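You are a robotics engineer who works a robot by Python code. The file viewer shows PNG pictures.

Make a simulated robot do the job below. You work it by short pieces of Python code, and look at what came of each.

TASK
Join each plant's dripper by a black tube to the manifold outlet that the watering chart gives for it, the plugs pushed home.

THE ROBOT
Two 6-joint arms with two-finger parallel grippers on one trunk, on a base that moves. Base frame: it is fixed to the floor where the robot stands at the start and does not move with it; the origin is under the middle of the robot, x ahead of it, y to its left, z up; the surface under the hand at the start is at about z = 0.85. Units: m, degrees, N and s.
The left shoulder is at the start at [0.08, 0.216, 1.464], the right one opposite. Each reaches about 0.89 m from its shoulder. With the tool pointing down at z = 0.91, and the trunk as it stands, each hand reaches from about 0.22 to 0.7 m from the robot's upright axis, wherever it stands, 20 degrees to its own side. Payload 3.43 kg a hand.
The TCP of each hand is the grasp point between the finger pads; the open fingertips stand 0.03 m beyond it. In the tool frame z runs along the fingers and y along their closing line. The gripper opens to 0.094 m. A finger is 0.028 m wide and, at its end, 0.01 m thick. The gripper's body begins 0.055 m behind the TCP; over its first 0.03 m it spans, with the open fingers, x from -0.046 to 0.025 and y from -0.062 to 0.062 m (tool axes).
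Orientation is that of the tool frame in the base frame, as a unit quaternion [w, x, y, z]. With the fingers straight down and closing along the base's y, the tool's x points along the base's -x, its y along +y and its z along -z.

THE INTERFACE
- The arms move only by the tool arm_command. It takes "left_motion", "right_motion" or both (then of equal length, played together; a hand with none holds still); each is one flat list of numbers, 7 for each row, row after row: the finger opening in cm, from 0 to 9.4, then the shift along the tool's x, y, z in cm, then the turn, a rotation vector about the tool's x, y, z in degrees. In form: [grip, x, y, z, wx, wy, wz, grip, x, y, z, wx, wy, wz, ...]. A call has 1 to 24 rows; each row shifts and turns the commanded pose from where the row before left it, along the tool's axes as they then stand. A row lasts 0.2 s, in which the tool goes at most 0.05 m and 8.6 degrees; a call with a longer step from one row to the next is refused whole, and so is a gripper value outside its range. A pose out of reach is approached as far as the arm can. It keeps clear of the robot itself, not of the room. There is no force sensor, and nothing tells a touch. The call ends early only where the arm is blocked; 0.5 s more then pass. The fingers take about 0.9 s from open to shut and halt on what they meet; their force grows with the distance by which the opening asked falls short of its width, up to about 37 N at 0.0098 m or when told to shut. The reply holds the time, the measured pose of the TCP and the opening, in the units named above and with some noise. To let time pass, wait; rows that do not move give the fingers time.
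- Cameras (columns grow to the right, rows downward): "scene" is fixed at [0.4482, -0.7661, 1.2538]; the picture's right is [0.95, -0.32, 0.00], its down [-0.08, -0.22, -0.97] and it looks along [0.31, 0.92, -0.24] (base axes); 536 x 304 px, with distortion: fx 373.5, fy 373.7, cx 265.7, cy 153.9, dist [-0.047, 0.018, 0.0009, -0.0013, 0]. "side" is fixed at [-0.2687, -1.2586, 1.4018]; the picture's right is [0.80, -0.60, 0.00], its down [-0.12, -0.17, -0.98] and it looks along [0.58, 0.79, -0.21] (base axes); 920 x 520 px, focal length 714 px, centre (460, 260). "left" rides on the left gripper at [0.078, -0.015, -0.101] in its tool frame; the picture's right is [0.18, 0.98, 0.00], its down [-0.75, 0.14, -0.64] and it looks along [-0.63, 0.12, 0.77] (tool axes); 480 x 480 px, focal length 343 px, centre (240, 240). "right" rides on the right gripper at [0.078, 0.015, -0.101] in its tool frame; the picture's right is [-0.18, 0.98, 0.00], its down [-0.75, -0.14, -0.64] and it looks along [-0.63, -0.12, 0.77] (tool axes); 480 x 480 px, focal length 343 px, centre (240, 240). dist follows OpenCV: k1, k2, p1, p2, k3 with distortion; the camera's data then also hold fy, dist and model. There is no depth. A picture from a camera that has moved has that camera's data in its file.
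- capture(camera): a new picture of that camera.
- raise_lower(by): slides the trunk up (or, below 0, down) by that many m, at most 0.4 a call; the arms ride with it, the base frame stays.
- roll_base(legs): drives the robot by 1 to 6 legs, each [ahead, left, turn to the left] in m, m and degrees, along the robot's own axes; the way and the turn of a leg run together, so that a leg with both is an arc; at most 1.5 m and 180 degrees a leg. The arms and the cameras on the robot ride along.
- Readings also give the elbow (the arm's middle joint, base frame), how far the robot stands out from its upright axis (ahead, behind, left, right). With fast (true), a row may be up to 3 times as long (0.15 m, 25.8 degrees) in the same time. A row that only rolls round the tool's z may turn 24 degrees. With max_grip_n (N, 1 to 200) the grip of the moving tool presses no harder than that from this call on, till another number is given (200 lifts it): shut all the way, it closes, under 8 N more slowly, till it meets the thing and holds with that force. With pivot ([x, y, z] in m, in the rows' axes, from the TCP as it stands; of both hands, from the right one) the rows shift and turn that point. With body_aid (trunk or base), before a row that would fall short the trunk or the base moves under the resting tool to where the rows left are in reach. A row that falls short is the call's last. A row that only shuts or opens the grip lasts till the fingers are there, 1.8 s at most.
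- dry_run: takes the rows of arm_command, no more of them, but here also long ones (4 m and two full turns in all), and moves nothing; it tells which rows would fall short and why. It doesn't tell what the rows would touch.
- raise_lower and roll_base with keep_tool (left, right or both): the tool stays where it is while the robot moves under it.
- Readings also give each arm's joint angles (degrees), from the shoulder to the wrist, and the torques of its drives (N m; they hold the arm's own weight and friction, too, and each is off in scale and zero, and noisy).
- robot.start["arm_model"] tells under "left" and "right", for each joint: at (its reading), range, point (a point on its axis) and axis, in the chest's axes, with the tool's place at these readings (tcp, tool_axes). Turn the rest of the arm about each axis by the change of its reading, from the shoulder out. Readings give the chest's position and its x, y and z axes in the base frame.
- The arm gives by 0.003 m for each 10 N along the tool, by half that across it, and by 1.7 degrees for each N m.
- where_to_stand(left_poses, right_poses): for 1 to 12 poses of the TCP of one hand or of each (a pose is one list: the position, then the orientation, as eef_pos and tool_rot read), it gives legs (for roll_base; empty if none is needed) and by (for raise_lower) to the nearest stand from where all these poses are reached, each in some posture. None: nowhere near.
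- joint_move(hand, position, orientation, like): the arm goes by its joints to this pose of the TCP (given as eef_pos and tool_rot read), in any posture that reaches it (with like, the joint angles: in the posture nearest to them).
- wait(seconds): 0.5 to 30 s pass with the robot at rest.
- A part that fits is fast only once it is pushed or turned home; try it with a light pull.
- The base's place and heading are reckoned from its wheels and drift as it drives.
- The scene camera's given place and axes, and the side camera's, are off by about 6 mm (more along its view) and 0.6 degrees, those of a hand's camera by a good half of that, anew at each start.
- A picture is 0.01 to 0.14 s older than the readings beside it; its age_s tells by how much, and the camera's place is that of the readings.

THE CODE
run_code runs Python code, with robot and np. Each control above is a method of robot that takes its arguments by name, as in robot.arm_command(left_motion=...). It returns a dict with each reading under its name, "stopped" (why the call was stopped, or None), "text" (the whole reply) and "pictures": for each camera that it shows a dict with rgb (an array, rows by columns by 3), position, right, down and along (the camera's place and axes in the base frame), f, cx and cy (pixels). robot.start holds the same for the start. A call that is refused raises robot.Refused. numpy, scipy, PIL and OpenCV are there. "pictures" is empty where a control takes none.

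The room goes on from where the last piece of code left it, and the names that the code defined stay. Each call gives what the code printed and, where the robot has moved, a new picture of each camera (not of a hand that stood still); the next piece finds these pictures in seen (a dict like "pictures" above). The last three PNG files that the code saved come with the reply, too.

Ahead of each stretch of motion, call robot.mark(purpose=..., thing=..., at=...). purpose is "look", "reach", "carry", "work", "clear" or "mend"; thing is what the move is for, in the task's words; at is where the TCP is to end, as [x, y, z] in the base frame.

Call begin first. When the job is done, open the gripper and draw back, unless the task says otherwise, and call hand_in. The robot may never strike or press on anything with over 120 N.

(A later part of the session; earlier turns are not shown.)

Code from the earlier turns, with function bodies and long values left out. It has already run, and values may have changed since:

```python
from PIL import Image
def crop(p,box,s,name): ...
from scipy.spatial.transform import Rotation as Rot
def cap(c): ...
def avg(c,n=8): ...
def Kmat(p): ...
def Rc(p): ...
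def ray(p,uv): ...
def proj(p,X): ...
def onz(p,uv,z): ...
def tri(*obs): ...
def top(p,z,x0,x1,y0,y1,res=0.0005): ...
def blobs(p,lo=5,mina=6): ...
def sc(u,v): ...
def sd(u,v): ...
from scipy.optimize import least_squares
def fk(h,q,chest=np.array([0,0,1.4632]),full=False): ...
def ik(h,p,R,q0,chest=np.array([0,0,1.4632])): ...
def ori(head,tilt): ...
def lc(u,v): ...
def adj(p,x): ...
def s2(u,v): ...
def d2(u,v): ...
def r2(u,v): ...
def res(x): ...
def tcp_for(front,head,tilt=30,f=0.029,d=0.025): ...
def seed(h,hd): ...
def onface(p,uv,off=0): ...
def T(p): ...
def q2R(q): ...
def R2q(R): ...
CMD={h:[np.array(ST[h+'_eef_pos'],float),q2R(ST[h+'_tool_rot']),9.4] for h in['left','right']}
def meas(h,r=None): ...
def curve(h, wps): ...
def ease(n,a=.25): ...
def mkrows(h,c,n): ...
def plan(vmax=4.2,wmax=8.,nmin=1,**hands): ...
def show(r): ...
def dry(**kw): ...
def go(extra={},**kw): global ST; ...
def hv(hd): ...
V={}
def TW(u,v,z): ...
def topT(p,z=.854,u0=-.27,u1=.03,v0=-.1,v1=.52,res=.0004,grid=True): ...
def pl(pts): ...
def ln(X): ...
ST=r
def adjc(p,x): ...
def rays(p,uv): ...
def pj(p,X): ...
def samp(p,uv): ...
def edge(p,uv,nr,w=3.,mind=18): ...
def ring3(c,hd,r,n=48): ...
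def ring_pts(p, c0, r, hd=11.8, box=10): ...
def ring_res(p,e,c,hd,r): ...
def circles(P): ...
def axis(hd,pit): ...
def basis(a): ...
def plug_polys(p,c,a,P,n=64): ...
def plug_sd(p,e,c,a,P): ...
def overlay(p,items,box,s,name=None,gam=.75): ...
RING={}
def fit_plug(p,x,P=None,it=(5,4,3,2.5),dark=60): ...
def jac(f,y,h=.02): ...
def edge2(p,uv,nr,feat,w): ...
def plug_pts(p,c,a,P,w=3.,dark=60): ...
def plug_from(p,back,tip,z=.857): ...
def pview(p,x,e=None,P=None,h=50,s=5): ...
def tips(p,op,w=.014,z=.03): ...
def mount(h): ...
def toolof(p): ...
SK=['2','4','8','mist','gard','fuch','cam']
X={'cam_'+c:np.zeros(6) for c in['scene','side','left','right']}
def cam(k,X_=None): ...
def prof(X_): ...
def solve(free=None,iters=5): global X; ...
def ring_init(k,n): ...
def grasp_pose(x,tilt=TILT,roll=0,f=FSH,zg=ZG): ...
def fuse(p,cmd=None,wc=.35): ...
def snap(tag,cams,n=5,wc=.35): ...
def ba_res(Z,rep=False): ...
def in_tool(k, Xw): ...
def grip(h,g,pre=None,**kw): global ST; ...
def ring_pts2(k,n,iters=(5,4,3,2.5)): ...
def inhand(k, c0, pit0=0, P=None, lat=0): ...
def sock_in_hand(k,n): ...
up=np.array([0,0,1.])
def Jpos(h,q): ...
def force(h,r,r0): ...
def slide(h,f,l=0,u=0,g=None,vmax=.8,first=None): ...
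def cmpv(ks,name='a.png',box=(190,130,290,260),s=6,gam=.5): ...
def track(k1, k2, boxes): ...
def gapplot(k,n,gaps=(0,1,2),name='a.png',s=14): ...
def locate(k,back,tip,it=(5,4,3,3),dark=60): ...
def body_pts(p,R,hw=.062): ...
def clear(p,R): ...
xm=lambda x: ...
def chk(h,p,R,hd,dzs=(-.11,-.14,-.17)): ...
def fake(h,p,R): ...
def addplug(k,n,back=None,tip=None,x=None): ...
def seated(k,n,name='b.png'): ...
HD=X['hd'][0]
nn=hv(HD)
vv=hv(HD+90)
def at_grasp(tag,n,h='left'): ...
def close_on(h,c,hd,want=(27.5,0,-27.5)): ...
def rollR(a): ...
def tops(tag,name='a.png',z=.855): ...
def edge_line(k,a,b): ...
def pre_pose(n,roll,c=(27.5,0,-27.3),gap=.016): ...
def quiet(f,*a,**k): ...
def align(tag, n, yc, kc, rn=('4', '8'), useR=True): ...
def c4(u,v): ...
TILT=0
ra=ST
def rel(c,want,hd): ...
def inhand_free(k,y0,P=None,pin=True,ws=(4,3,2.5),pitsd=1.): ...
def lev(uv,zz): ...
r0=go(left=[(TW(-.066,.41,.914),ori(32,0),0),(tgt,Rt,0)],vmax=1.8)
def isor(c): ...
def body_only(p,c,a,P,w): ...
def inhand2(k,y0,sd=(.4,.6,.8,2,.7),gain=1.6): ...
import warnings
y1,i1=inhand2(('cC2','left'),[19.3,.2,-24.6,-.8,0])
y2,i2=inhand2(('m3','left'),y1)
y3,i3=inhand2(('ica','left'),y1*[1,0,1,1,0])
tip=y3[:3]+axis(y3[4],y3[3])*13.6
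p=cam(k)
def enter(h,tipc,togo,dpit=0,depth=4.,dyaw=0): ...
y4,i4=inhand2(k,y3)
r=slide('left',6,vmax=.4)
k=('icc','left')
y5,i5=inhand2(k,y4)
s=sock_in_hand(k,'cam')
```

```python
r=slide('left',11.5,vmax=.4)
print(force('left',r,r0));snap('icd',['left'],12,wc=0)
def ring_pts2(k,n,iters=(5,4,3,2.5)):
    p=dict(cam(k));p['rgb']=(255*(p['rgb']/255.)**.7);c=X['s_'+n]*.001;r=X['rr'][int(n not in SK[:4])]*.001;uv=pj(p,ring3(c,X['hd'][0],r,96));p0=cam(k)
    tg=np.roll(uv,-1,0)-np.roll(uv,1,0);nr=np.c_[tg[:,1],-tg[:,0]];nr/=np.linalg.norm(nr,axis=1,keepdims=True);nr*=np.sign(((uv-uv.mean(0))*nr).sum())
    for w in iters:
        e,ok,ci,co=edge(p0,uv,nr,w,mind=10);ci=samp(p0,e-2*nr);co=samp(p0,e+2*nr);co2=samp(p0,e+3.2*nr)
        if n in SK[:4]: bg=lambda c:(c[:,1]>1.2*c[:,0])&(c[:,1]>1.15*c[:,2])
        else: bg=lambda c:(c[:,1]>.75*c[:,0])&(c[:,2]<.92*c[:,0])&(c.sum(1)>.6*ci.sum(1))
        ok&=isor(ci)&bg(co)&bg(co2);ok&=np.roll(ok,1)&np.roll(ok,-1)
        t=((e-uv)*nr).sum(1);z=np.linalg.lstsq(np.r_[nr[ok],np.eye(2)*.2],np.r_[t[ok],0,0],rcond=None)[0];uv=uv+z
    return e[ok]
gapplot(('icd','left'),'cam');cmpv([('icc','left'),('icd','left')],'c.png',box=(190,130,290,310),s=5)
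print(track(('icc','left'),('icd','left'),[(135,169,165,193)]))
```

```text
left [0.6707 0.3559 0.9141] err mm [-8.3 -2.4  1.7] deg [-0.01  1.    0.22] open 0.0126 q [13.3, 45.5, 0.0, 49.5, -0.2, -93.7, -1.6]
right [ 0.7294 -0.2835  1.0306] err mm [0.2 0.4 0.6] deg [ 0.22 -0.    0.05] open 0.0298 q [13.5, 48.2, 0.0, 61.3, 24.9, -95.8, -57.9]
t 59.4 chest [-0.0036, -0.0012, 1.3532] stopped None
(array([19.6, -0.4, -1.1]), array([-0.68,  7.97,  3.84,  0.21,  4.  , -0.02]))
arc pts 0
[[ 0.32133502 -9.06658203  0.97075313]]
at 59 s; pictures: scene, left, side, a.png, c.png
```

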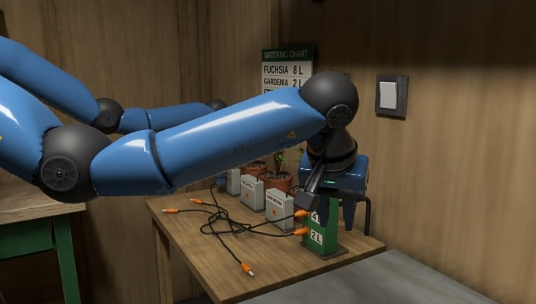

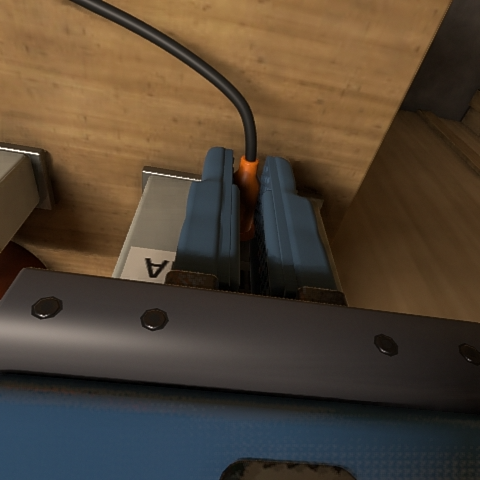

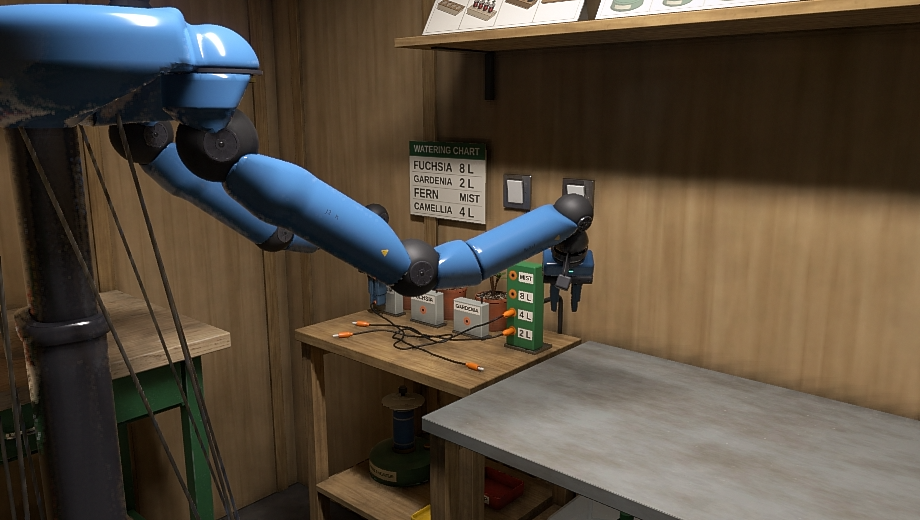

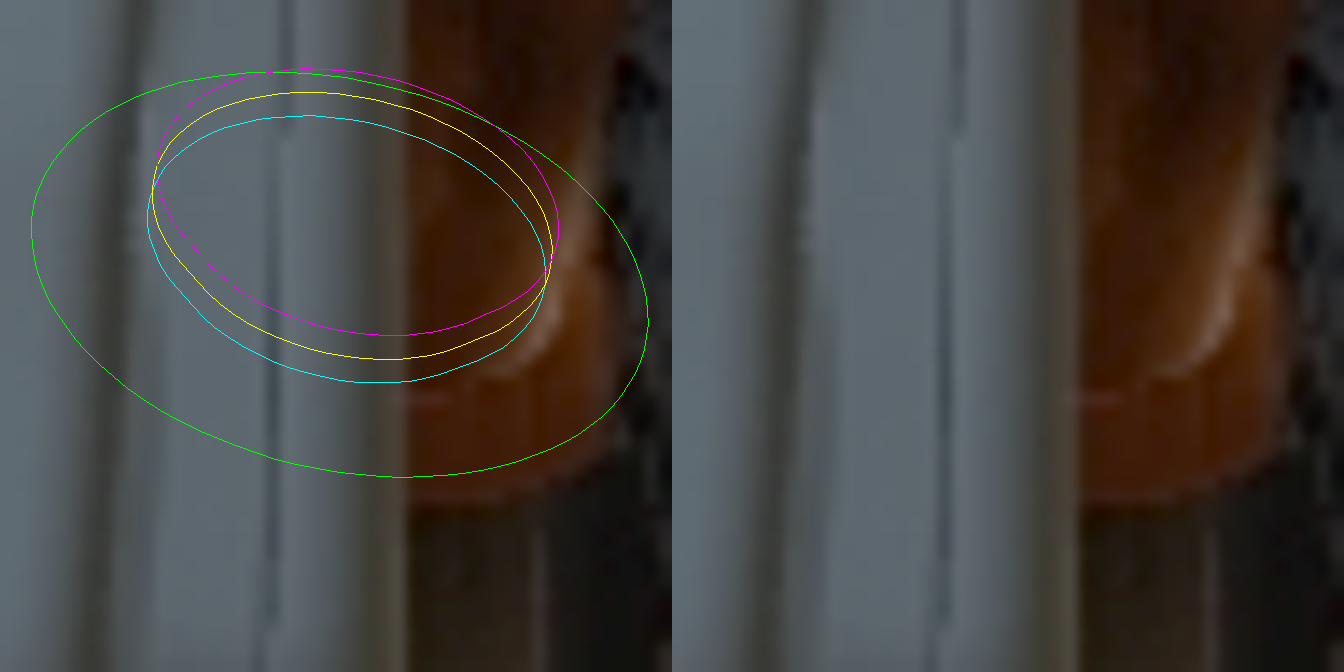

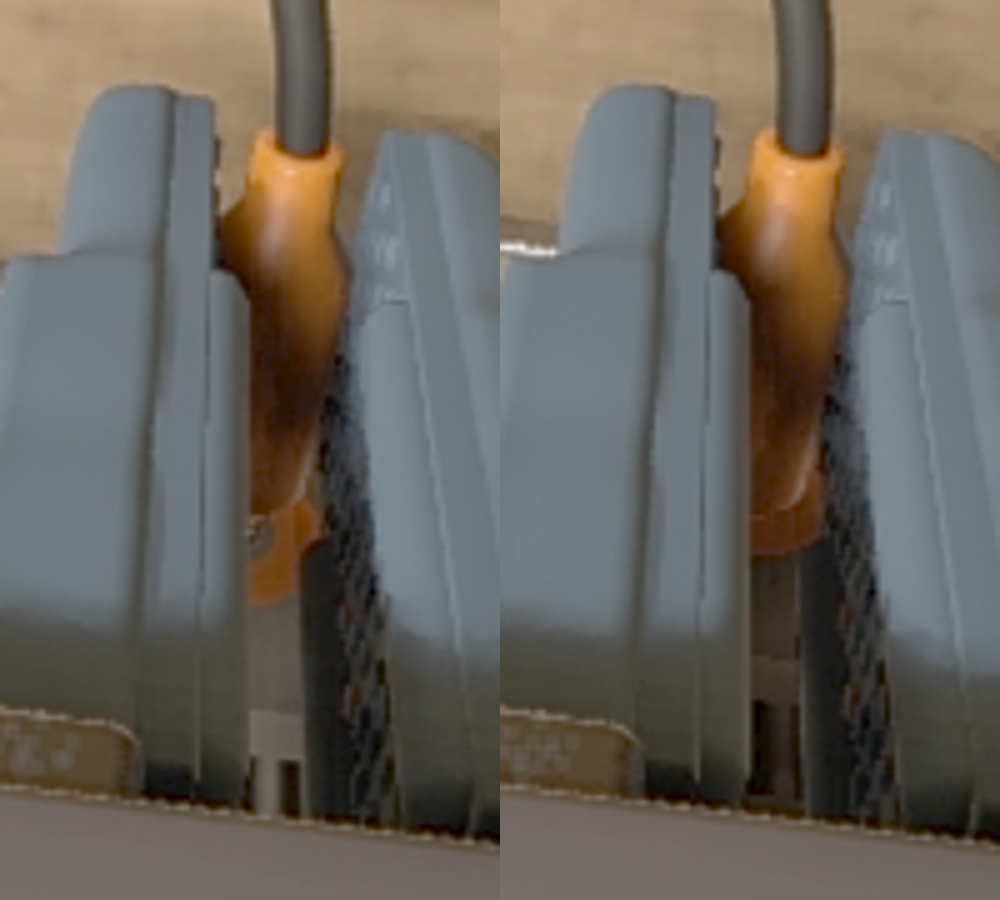

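```python
robot.mark(purpose='work',thing='light pull on the plug in the Camellia dripper',at=(CMD['left'][0]-.012*nn).round(3).tolist())
r=slide('left',-12,vmax=.4)
print(force('left',r,r0));snap('ice',['left','scene','side','right'],12,wc=0)
print(track(('icd','left'),('ice','left'),[(135,160,165,184),(135,245,172,275)]))
cmpv([('icd','left'),('ice','left')],'c.png',box=(220,200,270,260),s=12)
tops('ice','b.png');crop(V['ice','scene'],(150,175,320,290),8,'a.png')
```

```text
left [0.6686 0.3557 0.9137] err mm [ 1.4 -0.2  1.3] deg [ 0.23 -0.24  0.1 ] open 0.0126 q [13.3, 42.9, 0.0, 54.7, -0.2, -94.7, -1.6]
right [ 0.733  -0.2834  1.0275] err mm [ 3.8  0.5 -2.5] deg [0.02 0.43 0.05] open 0.0298 q [13.5, 48.2, 0.0, 61.3, 25.0, -95.8, -57.9]
t 60.5 chest [0.0022, 0.0014, 1.353] stopped None
(array([-3. , -2.1, -0.9]), array([-1.45, -2.07, -0.74,  0.32, -0.63, -0.03]))
[[-0.18794517 -0.97945959  0.98873067]
 [-0.10205761  1.88112538  0.97677279]]
at 60 s; pictures: scene, right, side, c.png, b.png, a.png
```

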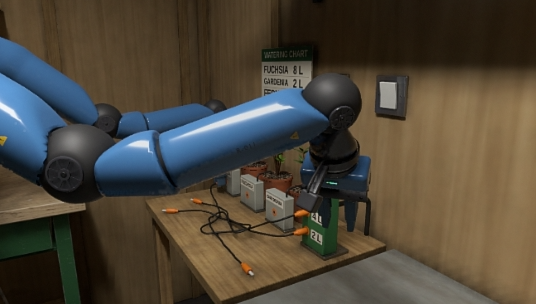

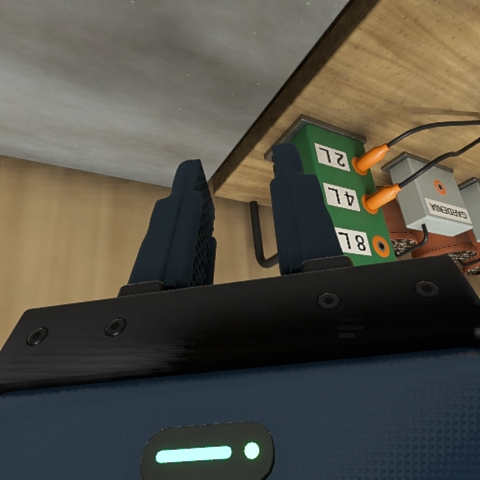

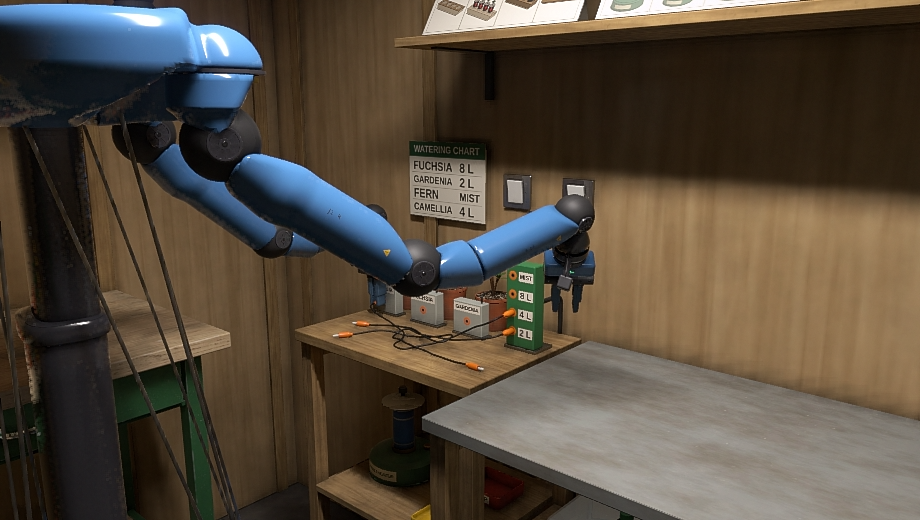

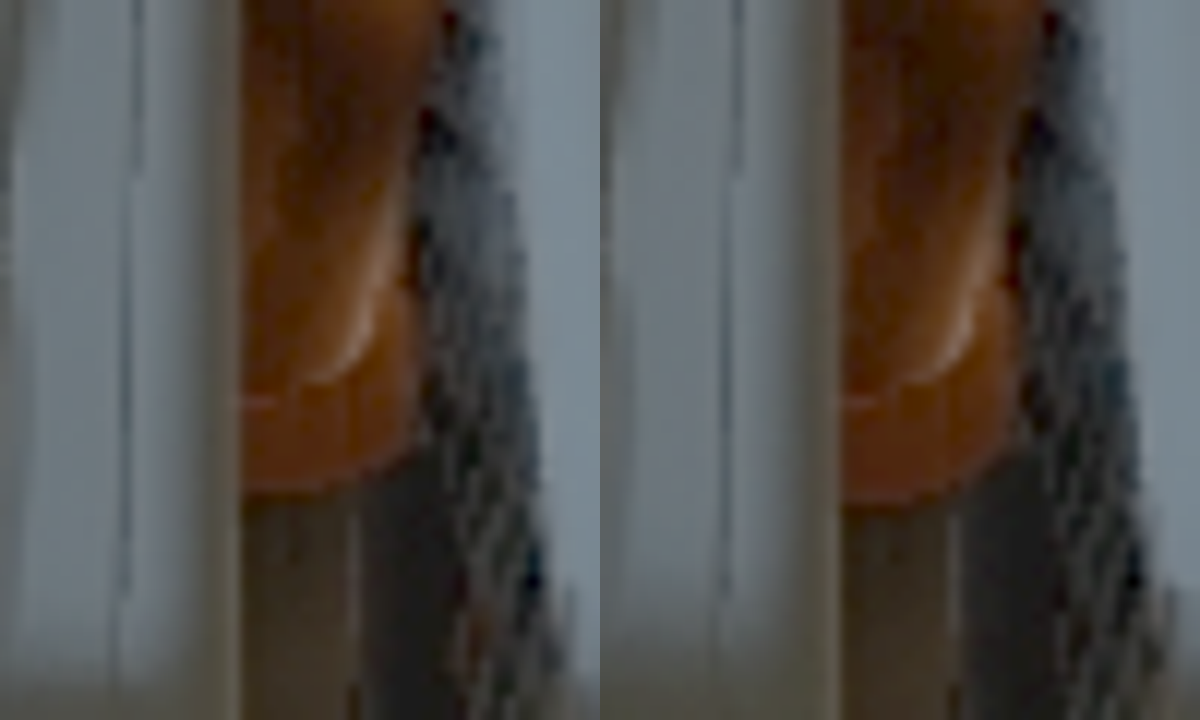

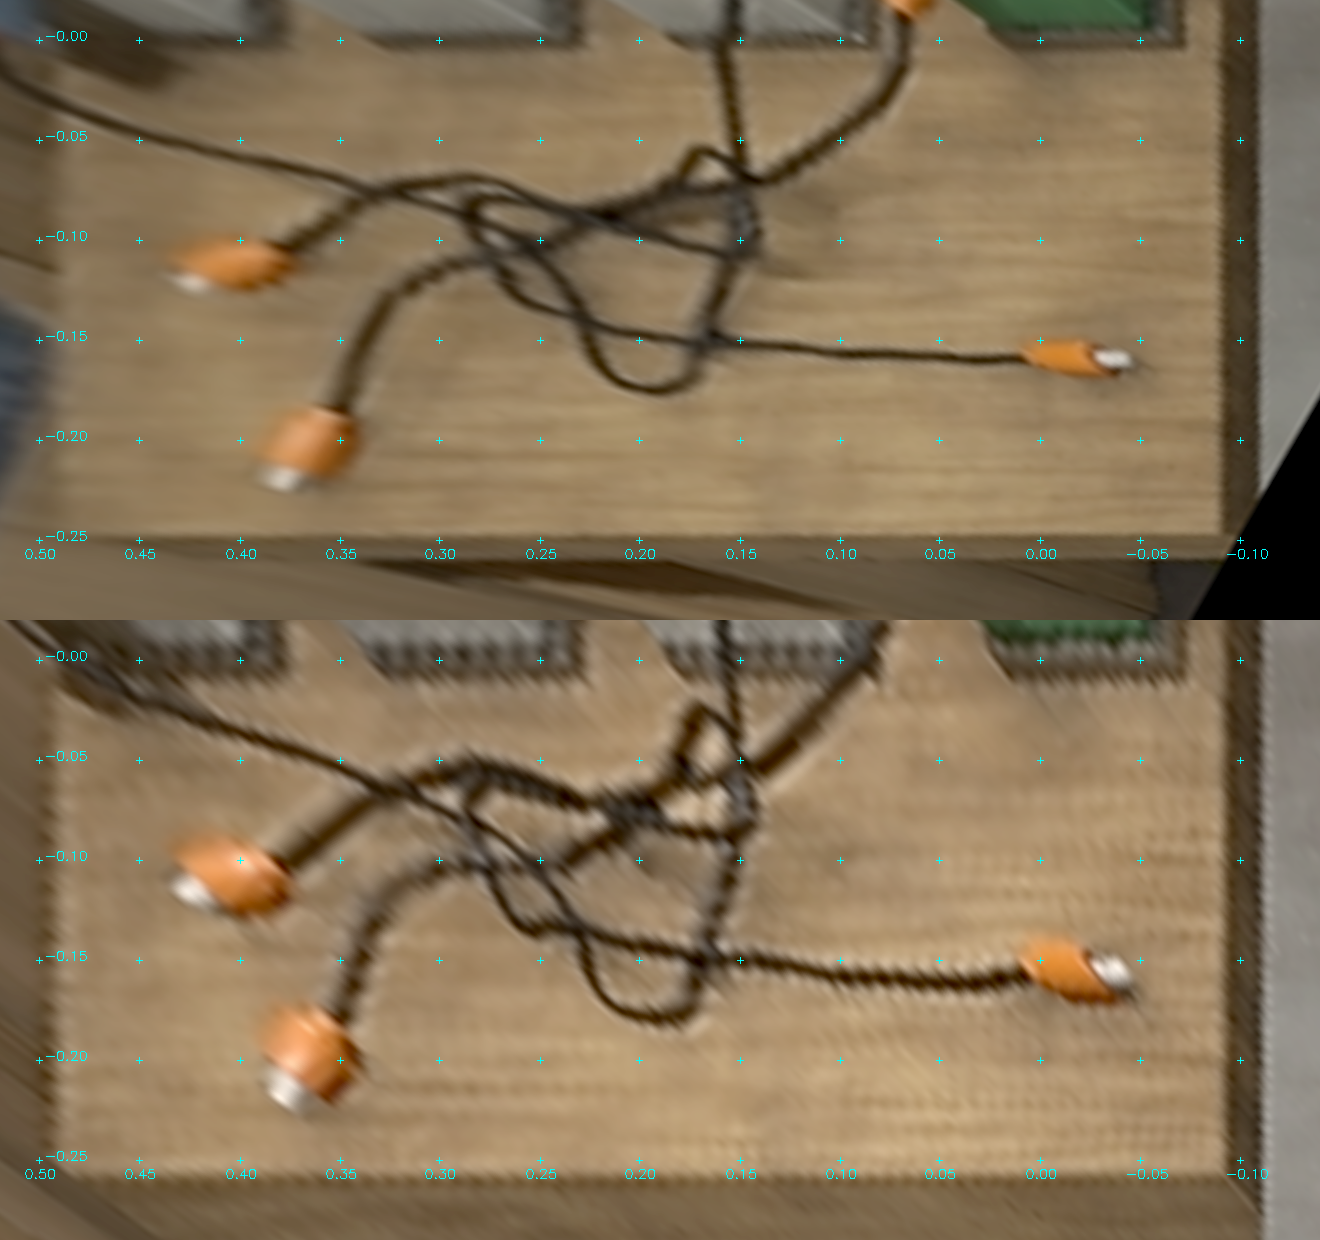

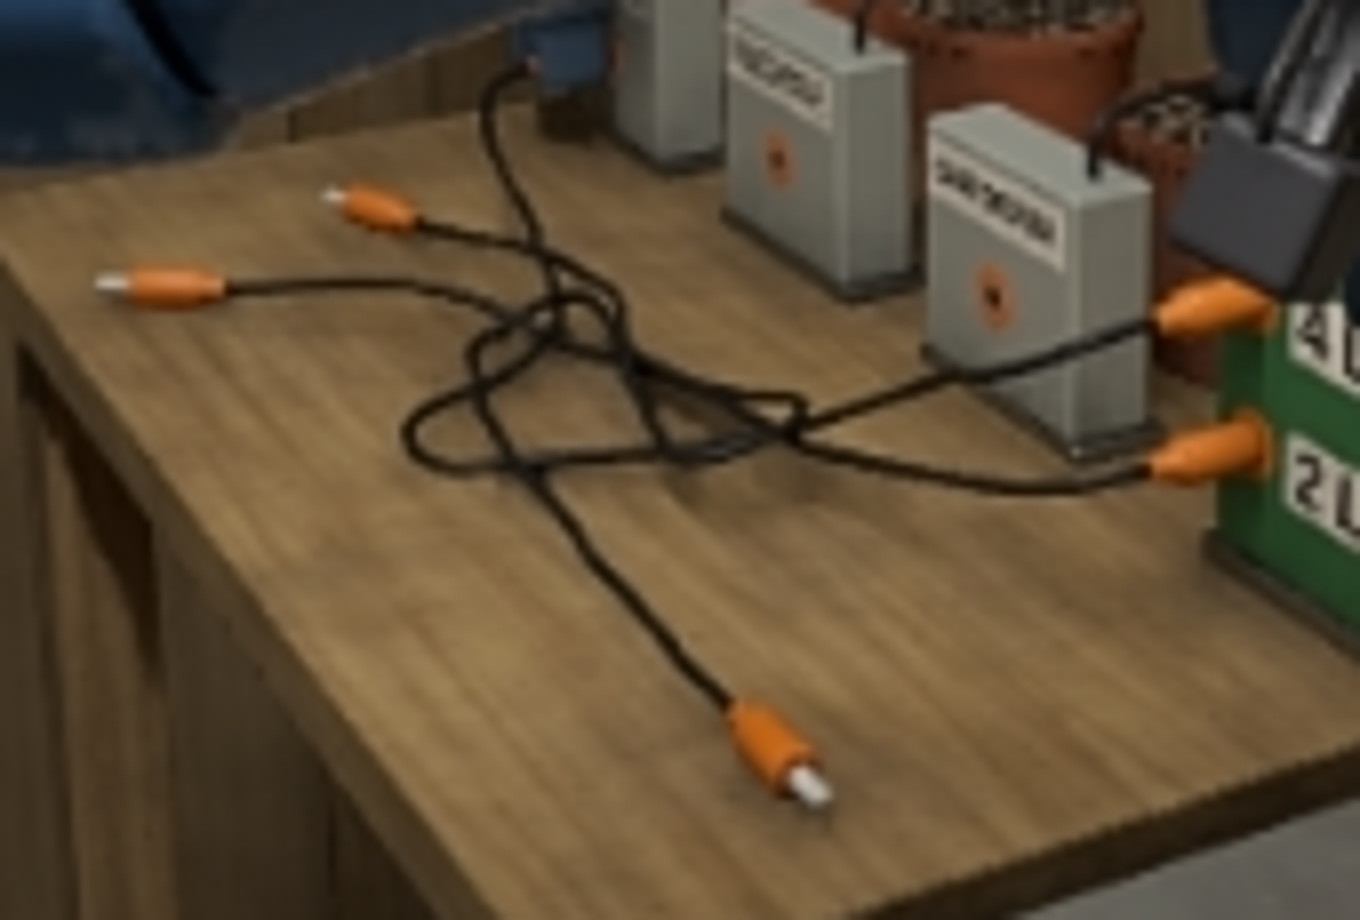

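```python
Sx,Dx=cam(('ice','scene')),cam(('ice','side'))
def s8(u,v): return np.array([150+u/8-.5,175+v/8-.5])
EST={}
for n,b,t in[('A',(226,288),(98,284)),('B',(416,222),(325,191)),('E',(733,710),(822,800))]:
    x=plug_from(Sx,s8(*b),s8(*t),.8574);EST[n]=x;print(n,x.round(4),T(x[:3]))
for n in 'AB':
    x=EST[n]
    for t,f in[(0,.019),(12,.0235),(17,.0255),(22,.0275)]:
        g,Rg=grasp_pose(xm(x),t,f=f,zg=.8845)
        print(n,t,[(d,float(e),q) for d,e,q in chk('left',g,Rg,x[3],(-.11,-.05,0,.04))],'up',[(d,float(e),q[1]) for d,e,q in chk('left',g+.03*up,Rg,x[3],(-.11,-.05,0,.04))])
for t in(12,17,22):
    for roll in(-15,-25):
        print('8',t,roll,[(d,float(e),q) for d,e,q in chk('left',X['s_8']*.001+rollR(roll)@(-.017*nn+.027*up),rollR(roll)@ori(HD,t),HD,(-.05,-.11,-.16))])
x=EST['E']
for t,f in[(0,.019),(12,.0235),(22,.0275)]:
    g,Rg=grasp_pose(xm(x),t,f=f,zg=.8845)
    for h in('left','right'): print('E',t,h,[(d,float(e),q) for d,e,q in chk(h,g,Rg,x[3],(-.11,))],'gard',[(d,float(e),q) for d,e,q in chk(h,X['s_gard']*.001-(f-.008)*nn+.026*up,ori(HD,t),HD,(-.11,))])
```

```text
A [  0.4945   0.2466   0.8574 156.9835   0.    ] [-0.2145  0.3667  0.8574]
B [  0.5788   0.3089   0.8574 122.0864   0.    ] [-0.1195  0.411   0.8574]
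E [  0.6265  -0.1349   0.8574 -78.8135   0.    ] [-0.1612 -0.0335  0.8574]
A 0 [(-0.11, 0.0, [97.0, -111.0, 154.0]), (-0.05, 0.0, [88.0, -101.0, 154.0]), (0, 0.0, [79.0, -92.0, 154.0]), (0.04, 0.0, [70.0, -84.0, 154.0])] up [(-0.11, 3.2, -115.0), (-0.05, 0.0, -106.0), (0, 0.0, -97.0), (0.04, 0.0, -90.0)]
A 12 [(-0.11, 11.1, [88.0, -115.0, 154.0]), (-0.05, 0.0, [77.0, -108.0, 155.0]), (0, 0.0, [67.0, -98.0, 156.0]), (0.04, 0.0, [57.0, -90.0, 157.0])] up [(-0.11, 28.3, -115.0), (-0.05, 0.0, -113.0), (0, 0.0, -104.0), (0.04, 0.0, -96.0)]
A 17 [(-0.11, 20.3, [83.0, -115.0, 154.0]), (-0.05, 0.0, [72.0, -110.0, 156.0]), (0, 0.0, [61.0, -100.0, 157.0]), (0.04, 0.0, [49.0, -91.0, 158.0])] up [(-0.11, 38.1, -115.0), (-0.05, 1.1, -115.0), (0, 0.0, -106.0), (0.04, 0.0, -98.0)]
A 22 [(-0.11, 28.8, [77.0, -115.0, 155.0]), (-0.05, 0.0, [65.0, -112.0, 156.0]), (0, 0.0, [53.0, -101.0, 158.0]), (0.04, 0.0, [38.0, -91.0, 159.0])] up [(-0.11, 47.4, -115.0), (-0.05, 8.5, -115.0), (0, 0.0, -108.0), (0.04, 0.0, -99.0)]
B 0 [(-0.11, 0.0, [77.0, -104.0, 113.0]), (-0.05, 0.0, [67.0, -94.0, 113.0]), (0, 0.0, [56.0, -84.0, 113.0]), (0.04, 0.0, [43.0, -74.0, 113.0])] up [(-0.11, 0.0, -109.0), (-0.05, 0.0, -99.0), (0, 0.0, -90.0), (0.04, 0.0, -81.0)]
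B 12 [(-0.11, 0.0, [70.0, -106.0, 115.0]), (-0.05, 0.0, [59.0, -96.0, 118.0]), (0, 0.0, [46.0, -85.0, 120.0]), (0.04, 0.0, [26.0, -72.0, 122.0])] up [(-0.11, 0.0, -111.0), (-0.05, 0.0, -101.0), (0, 0.0, -92.0), (0.04, 0.0, -82.0)]
B 17 [(-0.11, 0.0, [67.0, -107.0, 116.0]), (-0.05, 0.0, [55.0, -96.0, 119.0]), (0, 0.0, [39.0, -85.0, 122.0]), (0.04, 3.9, [12.0, -67.0, 127.0])] up [(-0.11, 0.0, -112.0), (-0.05, 0.0, -102.0), (0, 0.0, -92.0), (0.04, 0.0, -81.0)]
B 22 [(-0.11, 0.0, [62.0, -108.0, 117.0]), (-0.05, 0.0, [49.0, -96.0, 121.0]), (0, 0.0, [29.0, -83.0, 126.0]), (0.04, 11.5, [12.0, -69.0, 130.0])] up [(-0.11, 0.0, -112.0), (-0.05, 0.0, -102.0), (0, 0.0, -92.0), (0.04, 0.0, -77.0)]
8 12 -15 [(-0.05, 15.1, [12.0, -57.0, 32.0]), (-0.11, 3.6, [12.0, -65.0, 32.0]), (-0.16, 0.0, [25.0, -77.0, 33.0])]
8 12 -25 [(-0.05, 5.1, [12.0, -54.0, 25.0]), (-0.11, 0.0, [32.0, -70.0, 30.0]), (-0.16, 0.0, [41.0, -79.0, 32.0])]
8 17 -15 [(-0.05, 6.6, [12.0, -54.0, 34.0]), (-0.11, 0.0, [29.0, -70.0, 35.0]), (-0.16, 0.0, [38.0, -79.0, 36.0])]
8 17 -25 [(-0.05, 0.0, [26.0, -57.0, 30.0]), (-0.11, 0.0, [42.0, -70.0, 33.0]), (-0.16, 0.0, [49.0, -78.0, 35.0])]
8 22 -15 [(-0.05, 0.0, [21.0, -56.0, 37.0]), (-0.11, 0.0, [39.0, -71.0, 37.0]), (-0.16, 0.0, [46.0, -78.0, 37.0])]
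8 22 -25 [(-0.05, 0.0, [37.0, -58.0, 34.0]), (-0.11, 0.0, [49.0, -69.0, 36.0]), (-0.16, 0.0, [55.0, -76.0, 37.0])]
E 0 left [(-0.11, 3.4, [12.0, -73.0, -47.0])] gard [(-0.11, 21.5, [12.0, -72.0, 24.0])]
E 0 right [(-0.11, 0.0, [66.0, -100.0, 89.0])] gard [(-0.11, 47.2, [12.0, -66.0, 11.0])]
E 12 left [(-0.11, 0.0, [41.0, -81.0, -52.0])] gard [(-0.11, 0.0, [28.0, -74.0, 27.0])]
E 12 right [(-0.11, 0.0, [64.0, -99.0, 92.0])] gard [(-0.11, 19.5, [12.0, -60.0, 13.0])]
E 22 left [(-0.11, 0.0, [51.0, -79.0, -55.0])] gard [(-0.11, 0.0, [49.0, -74.0, 29.0])]
E 22 right [(-0.11, 0.0, [61.0, -99.0, 95.0])] gard [(-0.11, 0.0, [25.0, -60.0, 15.0])]
at 60 s; pictures: none, as the robot has not moved
```

```python
CMD['left'][0]=CMD['left'][0]+[0,-.0007,.0015]
wp=TW(-.095,.40,.937);Rw=ori(84,0)
print(pj(fake('left',wp,Rw),[X['s_cam']*.001,X['s_cam']*.001-.034*nn,EST['B'][:3]+.0136*hv(122),EST['B'][:3]-.034*hv(122)]).round(0),chk('left',wp,Rw,84,(-.11,)))
robot.mark(purpose='clear',thing='plug in the Camellia dripper',at=(CMD['left'][0]+.03*up).round(3).tolist())
grip('left',2.8)
p0,R0,_=CMD['left']
robot.mark(purpose='reach',thing='plug of the Fuchsia tube',at=wp.round(3).tolist())
go(left=[(p0+.026*up-.010*nn,R0,2.8),(wp,Rw,2.8)])
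snap('h6',['left','scene','side'],8)
crop((255*(V['h6','left']['rgb']/255.)**.7).astype(np.uint8),(0,0,480,320),3,'a.png')
```

```text
[[ 83. 247.]
 [141. 242.]
 [295. 173.]
 [260.  99.]] [(-0.11, np.float64(0.0), [79.0, -111.0, 75.0])]
left [0.6664 0.3553 0.9128] err mm [-0.8  0.1 -1.1] deg [-0.12 -0.16  0.22] open 0.0274 q [13.4, 42.9, 0.0, 54.5, 0.2, -94.9, -1.6]
right [ 0.7314 -0.2839  1.0299] err mm [ 2.2 -0.  -0.1] deg [0.02 0.43 0.05] open 0.0298 q [13.5, 48.2, 0.0, 61.3, 24.9, -95.8, -57.9]
t 61.6 chest [0.0012, -0.0004, 1.3541] stopped None
left [0.6039 0.3028 0.9352] err mm [-1.1 -0.2 -1.8] deg [-0.01 -0.16  0.16] open 0.0274 q [9.5, 31.3, 0.0, 79.4, 0.1, -110.5, 74.7]
right [ 0.7313 -0.2839  1.0301] err mm [ 2.1 -0.   0.1] deg [-0.04  0.28  0.01] open 0.0298 q [13.5, 48.2, 0.0, 61.3, 24.9, -95.8, -57.9]
t 64.5 chest [0.0011, -0.0003, 1.3541] stopped None
at 64 s; pictures: scene, left, side, a.png
```

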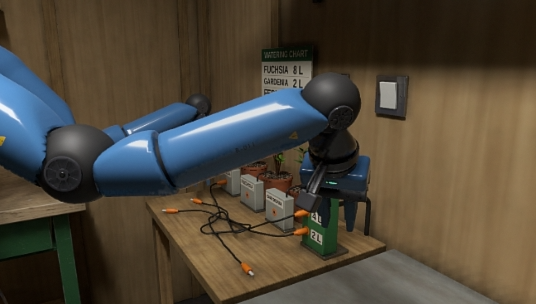

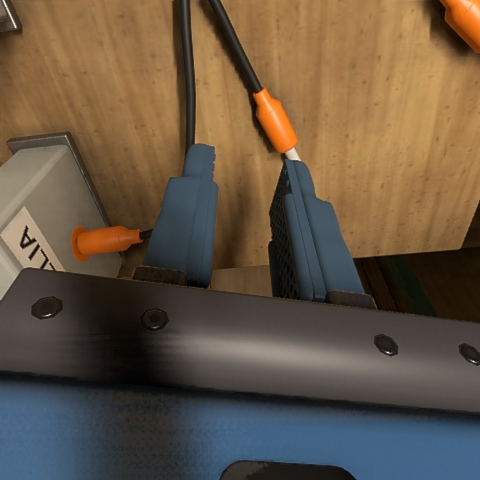

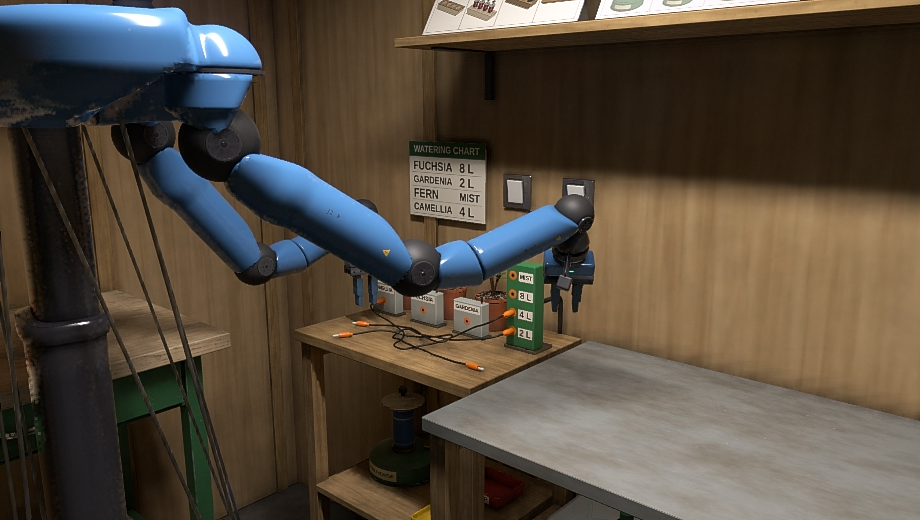

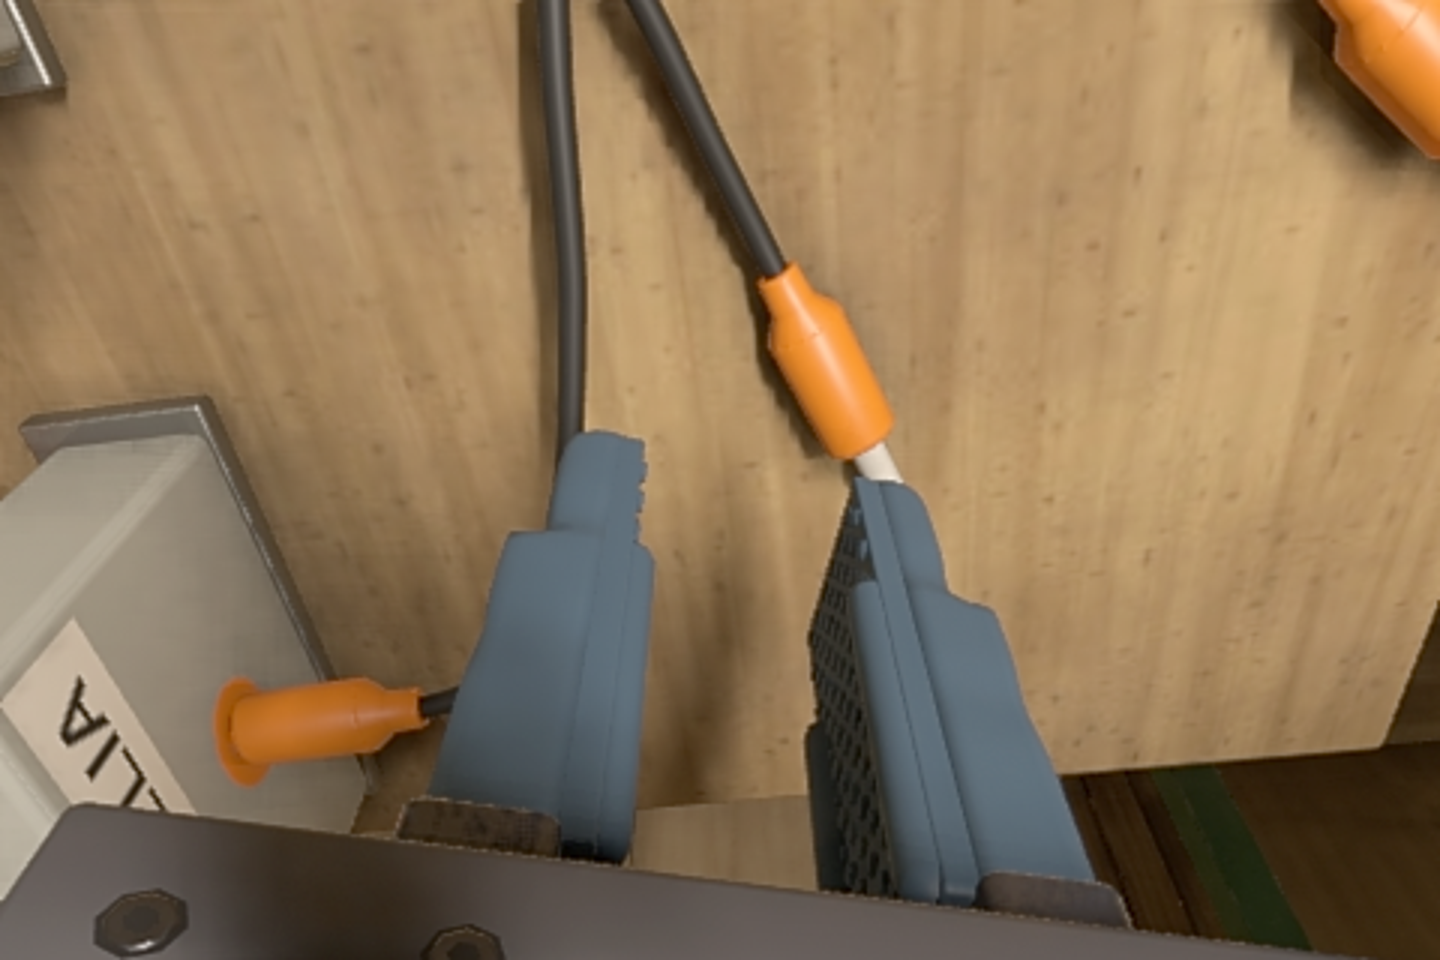

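```python
CMD['left'][0]=CMD['left'][0]-[0,-.0005,.0012]
k=('h6','left');fuse(V[k],CMD['left'][:2],.25)
RING[k,'cam']=ring_pts2(k,'cam');print(len(RING[k,'cam']));quiet(solve,lambda q:q==('v',k),3);seated(k,'cam')
Image.fromarray(addplug(k,'B4',(778/3,275/3),(885/3,487/3))).save('a.png');quiet(solve,lambda q:q==('v',k) or q=='p_B4',3);print(X['p_B4'])
x=X['p_B4']
for u,v in[(555,50),(568,250),(571,420)]:
    print([ (lambda q:(round(q@hv(x[3])),round(q@hv(x[3]+90))))(onz(cam(k),(u/3,v/3),z)*1000-x[:3]) for z in(.865,.875,.885)])
```

```text
70
cam gap,lat,up,yaw,pitch [ 0.79 -0.25 -0.09  2.44  0.46] 88
B4 [  0.5791   0.3068   0.8573 124.7425   0.    ] [-0.1196  0.4089  0.8573] 157
[579.07954996 306.85079213 857.23586419 124.74244606  -0.13106333]
[(-78, -12), (-79, -10), (-79, -9)]
[(-56, -26), (-57, -24), (-59, -21)]
[(-32, -42), (-35, -39), (-38, -35)]
at 64 s; pictures: b.png, a.png
```

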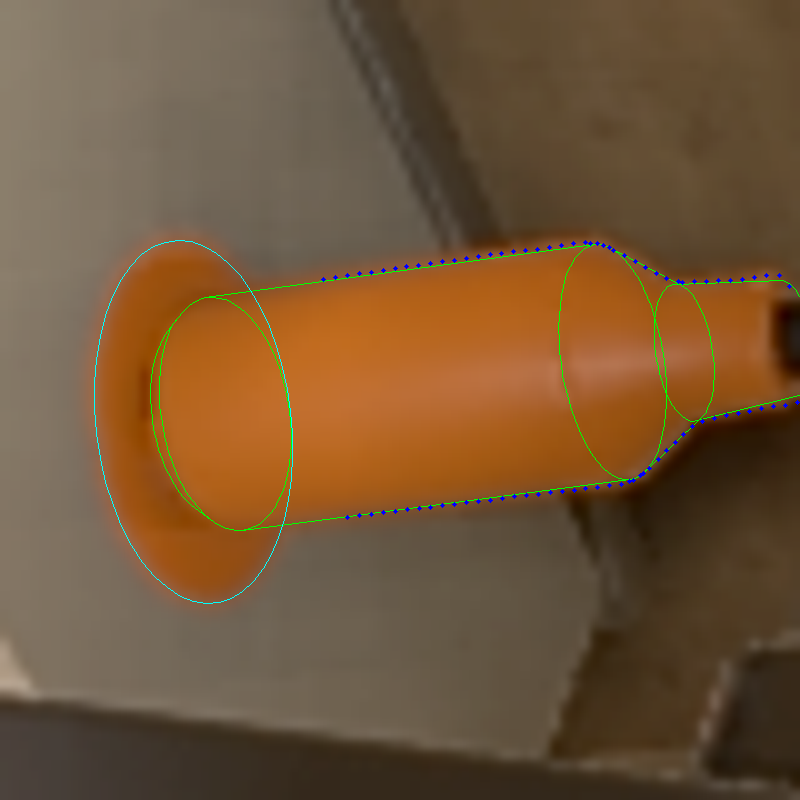

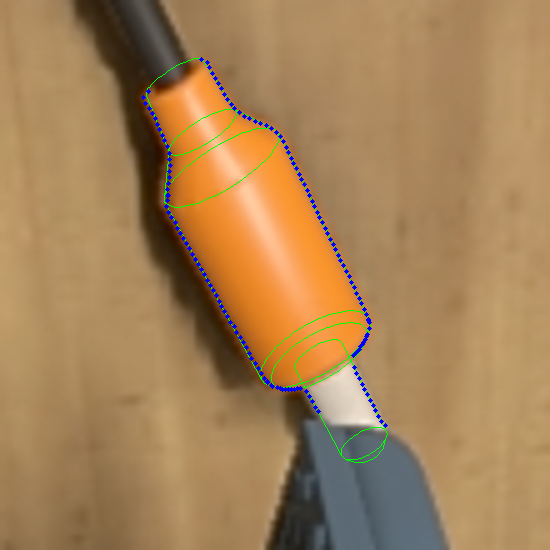

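```python
snap('h6',['right'],12,wc=0);kr=('h6','right');RING[kr,'8']=ring_pts2(kr,'8',(3,3,2.5,2));RING[kr,'gard']=ring_pts2(kr,'gard',(3,3,2.5,2))
for n in('2','4'): RING[kr,n]=ring_pts2(kr,n,(3,3,2.5,2));print(len(RING[kr,n]))
quiet(solve,lambda q:q==('v',kr),3)
seated(kr,'2','a.png');seated(kr,'4','b.png')
V[k]['rgb']=avg('left',24)['rgb']
p=cam(k);c=X['s_cam']*.001;u=pj(p,c-.014*nn)[0].astype(int)
it=[(h,(0,255,0),1) for h in plug_polys(p,c,nn,dict(prof(X),Lp=.5))[:4]]+[(pj(p,ring3(c,HD,.0105)),(0,255,255),1)]
box=(u[0]-42,u[1]-25,u[0]+48,u[1]+25)
Image.fromarray(np.vstack([overlay(p,it,box,12),overlay(p,[],box,12)])).save('c.png');print(X['v',k])
```

```text
53
60
2 gap,lat,up,yaw,pitch [-0.59  0.11  0.15 -0.62 -1.32] 56
4 gap,lat,up,yaw,pitch [ 0.05  0.12  0.27 -0.07 -0.42] 50
[ 0.02739833  0.00115301  0.01660529  0.06354923  0.38191145 -0.23775096]
at 64 s; pictures: a.png, b.png, c.png
```

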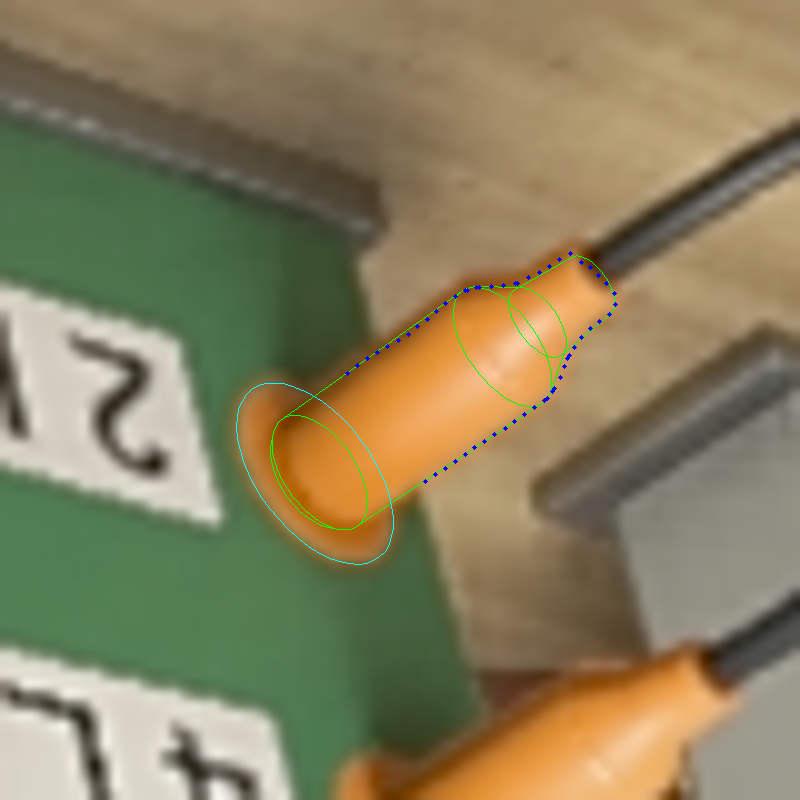

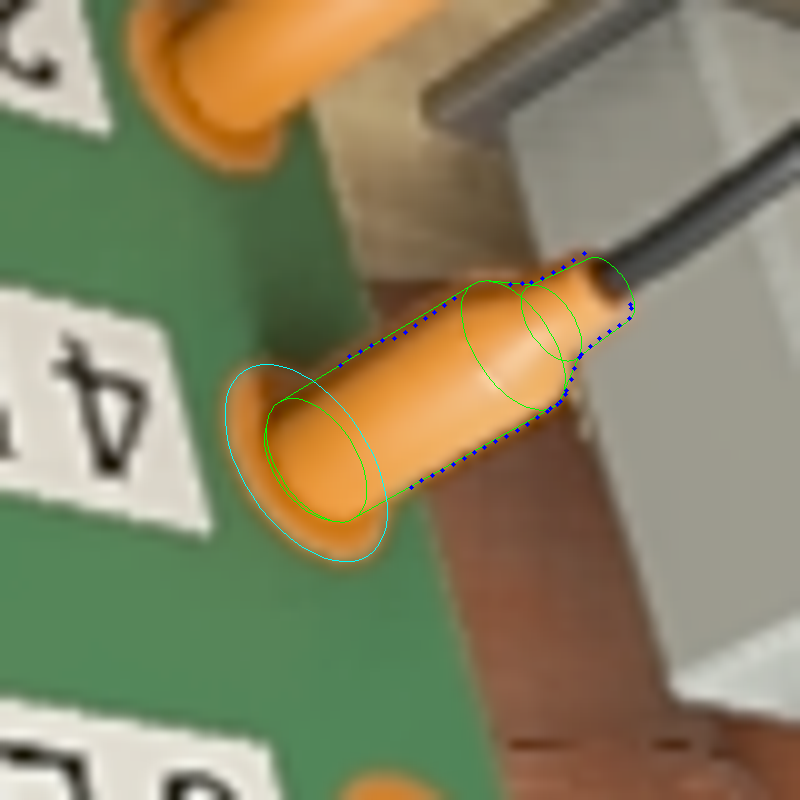

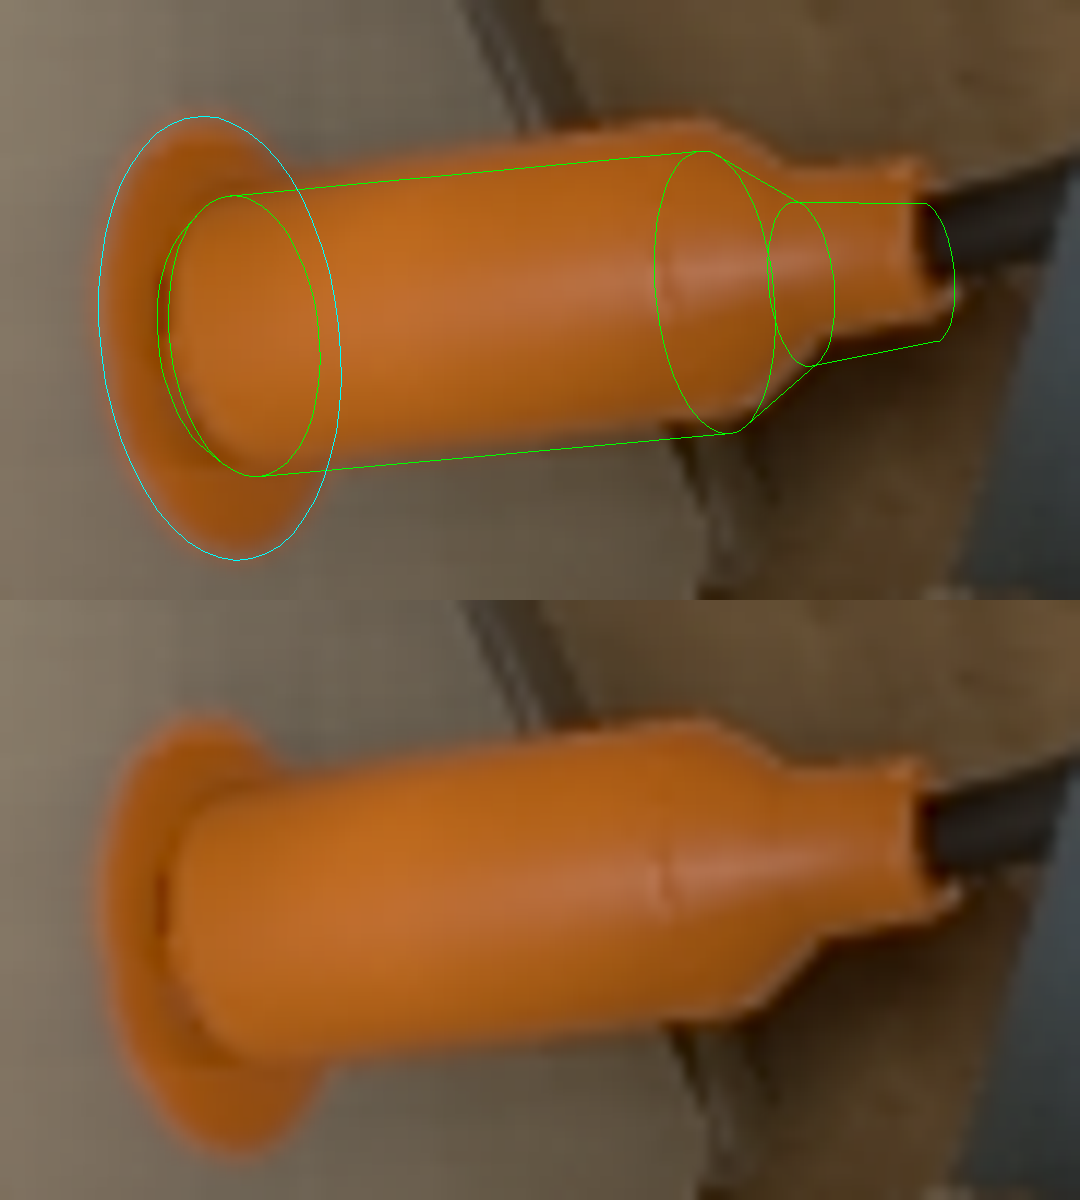

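```python
x=X['p_B4'];g,Rg=grasp_pose(x,0,f=.0185,zg=.8822)
robot.mark(purpose='reach',thing='plug of the Fuchsia tube',at=g.round(3).tolist())
go(left=[(g+.03*up-.003*nn,ori(x[3]-6,0),2.8),(g+.014*up,Rg,2.8),(g,Rg,2.8)])
cB=quiet(at_grasp,'gB','B4');print(cB,X['p_B4'],force('left',ST,ra))
y,im=inhand_free(('gB','left'),np.r_[cB,0,0]);print(y.round(2))
```

```text
left [0.59   0.2909 0.8837] err mm [ 0.4 -0.7  1.5] deg [ 0.15  0.05 -0.18] open 0.0274 q [8.3, 27.1, 0.0, 76.8, -0.1, -103.8, 116.2]
right [ 0.7312 -0.2839  1.0301] err mm [ 2.  -0.   0.1] deg [-0.04  0.28  0.01] open 0.0298 q [13.5, 48.2, 0.0, 61.3, 24.9, -95.8, -57.9]
t 66.3 chest [0.0009, -0.0004, 1.3541] stopped None
[ 17.98565906  -0.51249748 -24.17035064] [579.24102541 306.63171646 857.65370095 124.52062275  -0.74619426] (array([-0.3,  0.2, -0.1]), array([ 0.09, -0.73,  0.32, -0.03, -0.03, -0.02]))
[ 16.21  -0.78 -21.39  -1.64   0.1 ]
at 66 s; pictures: scene, left, side, a.png
```

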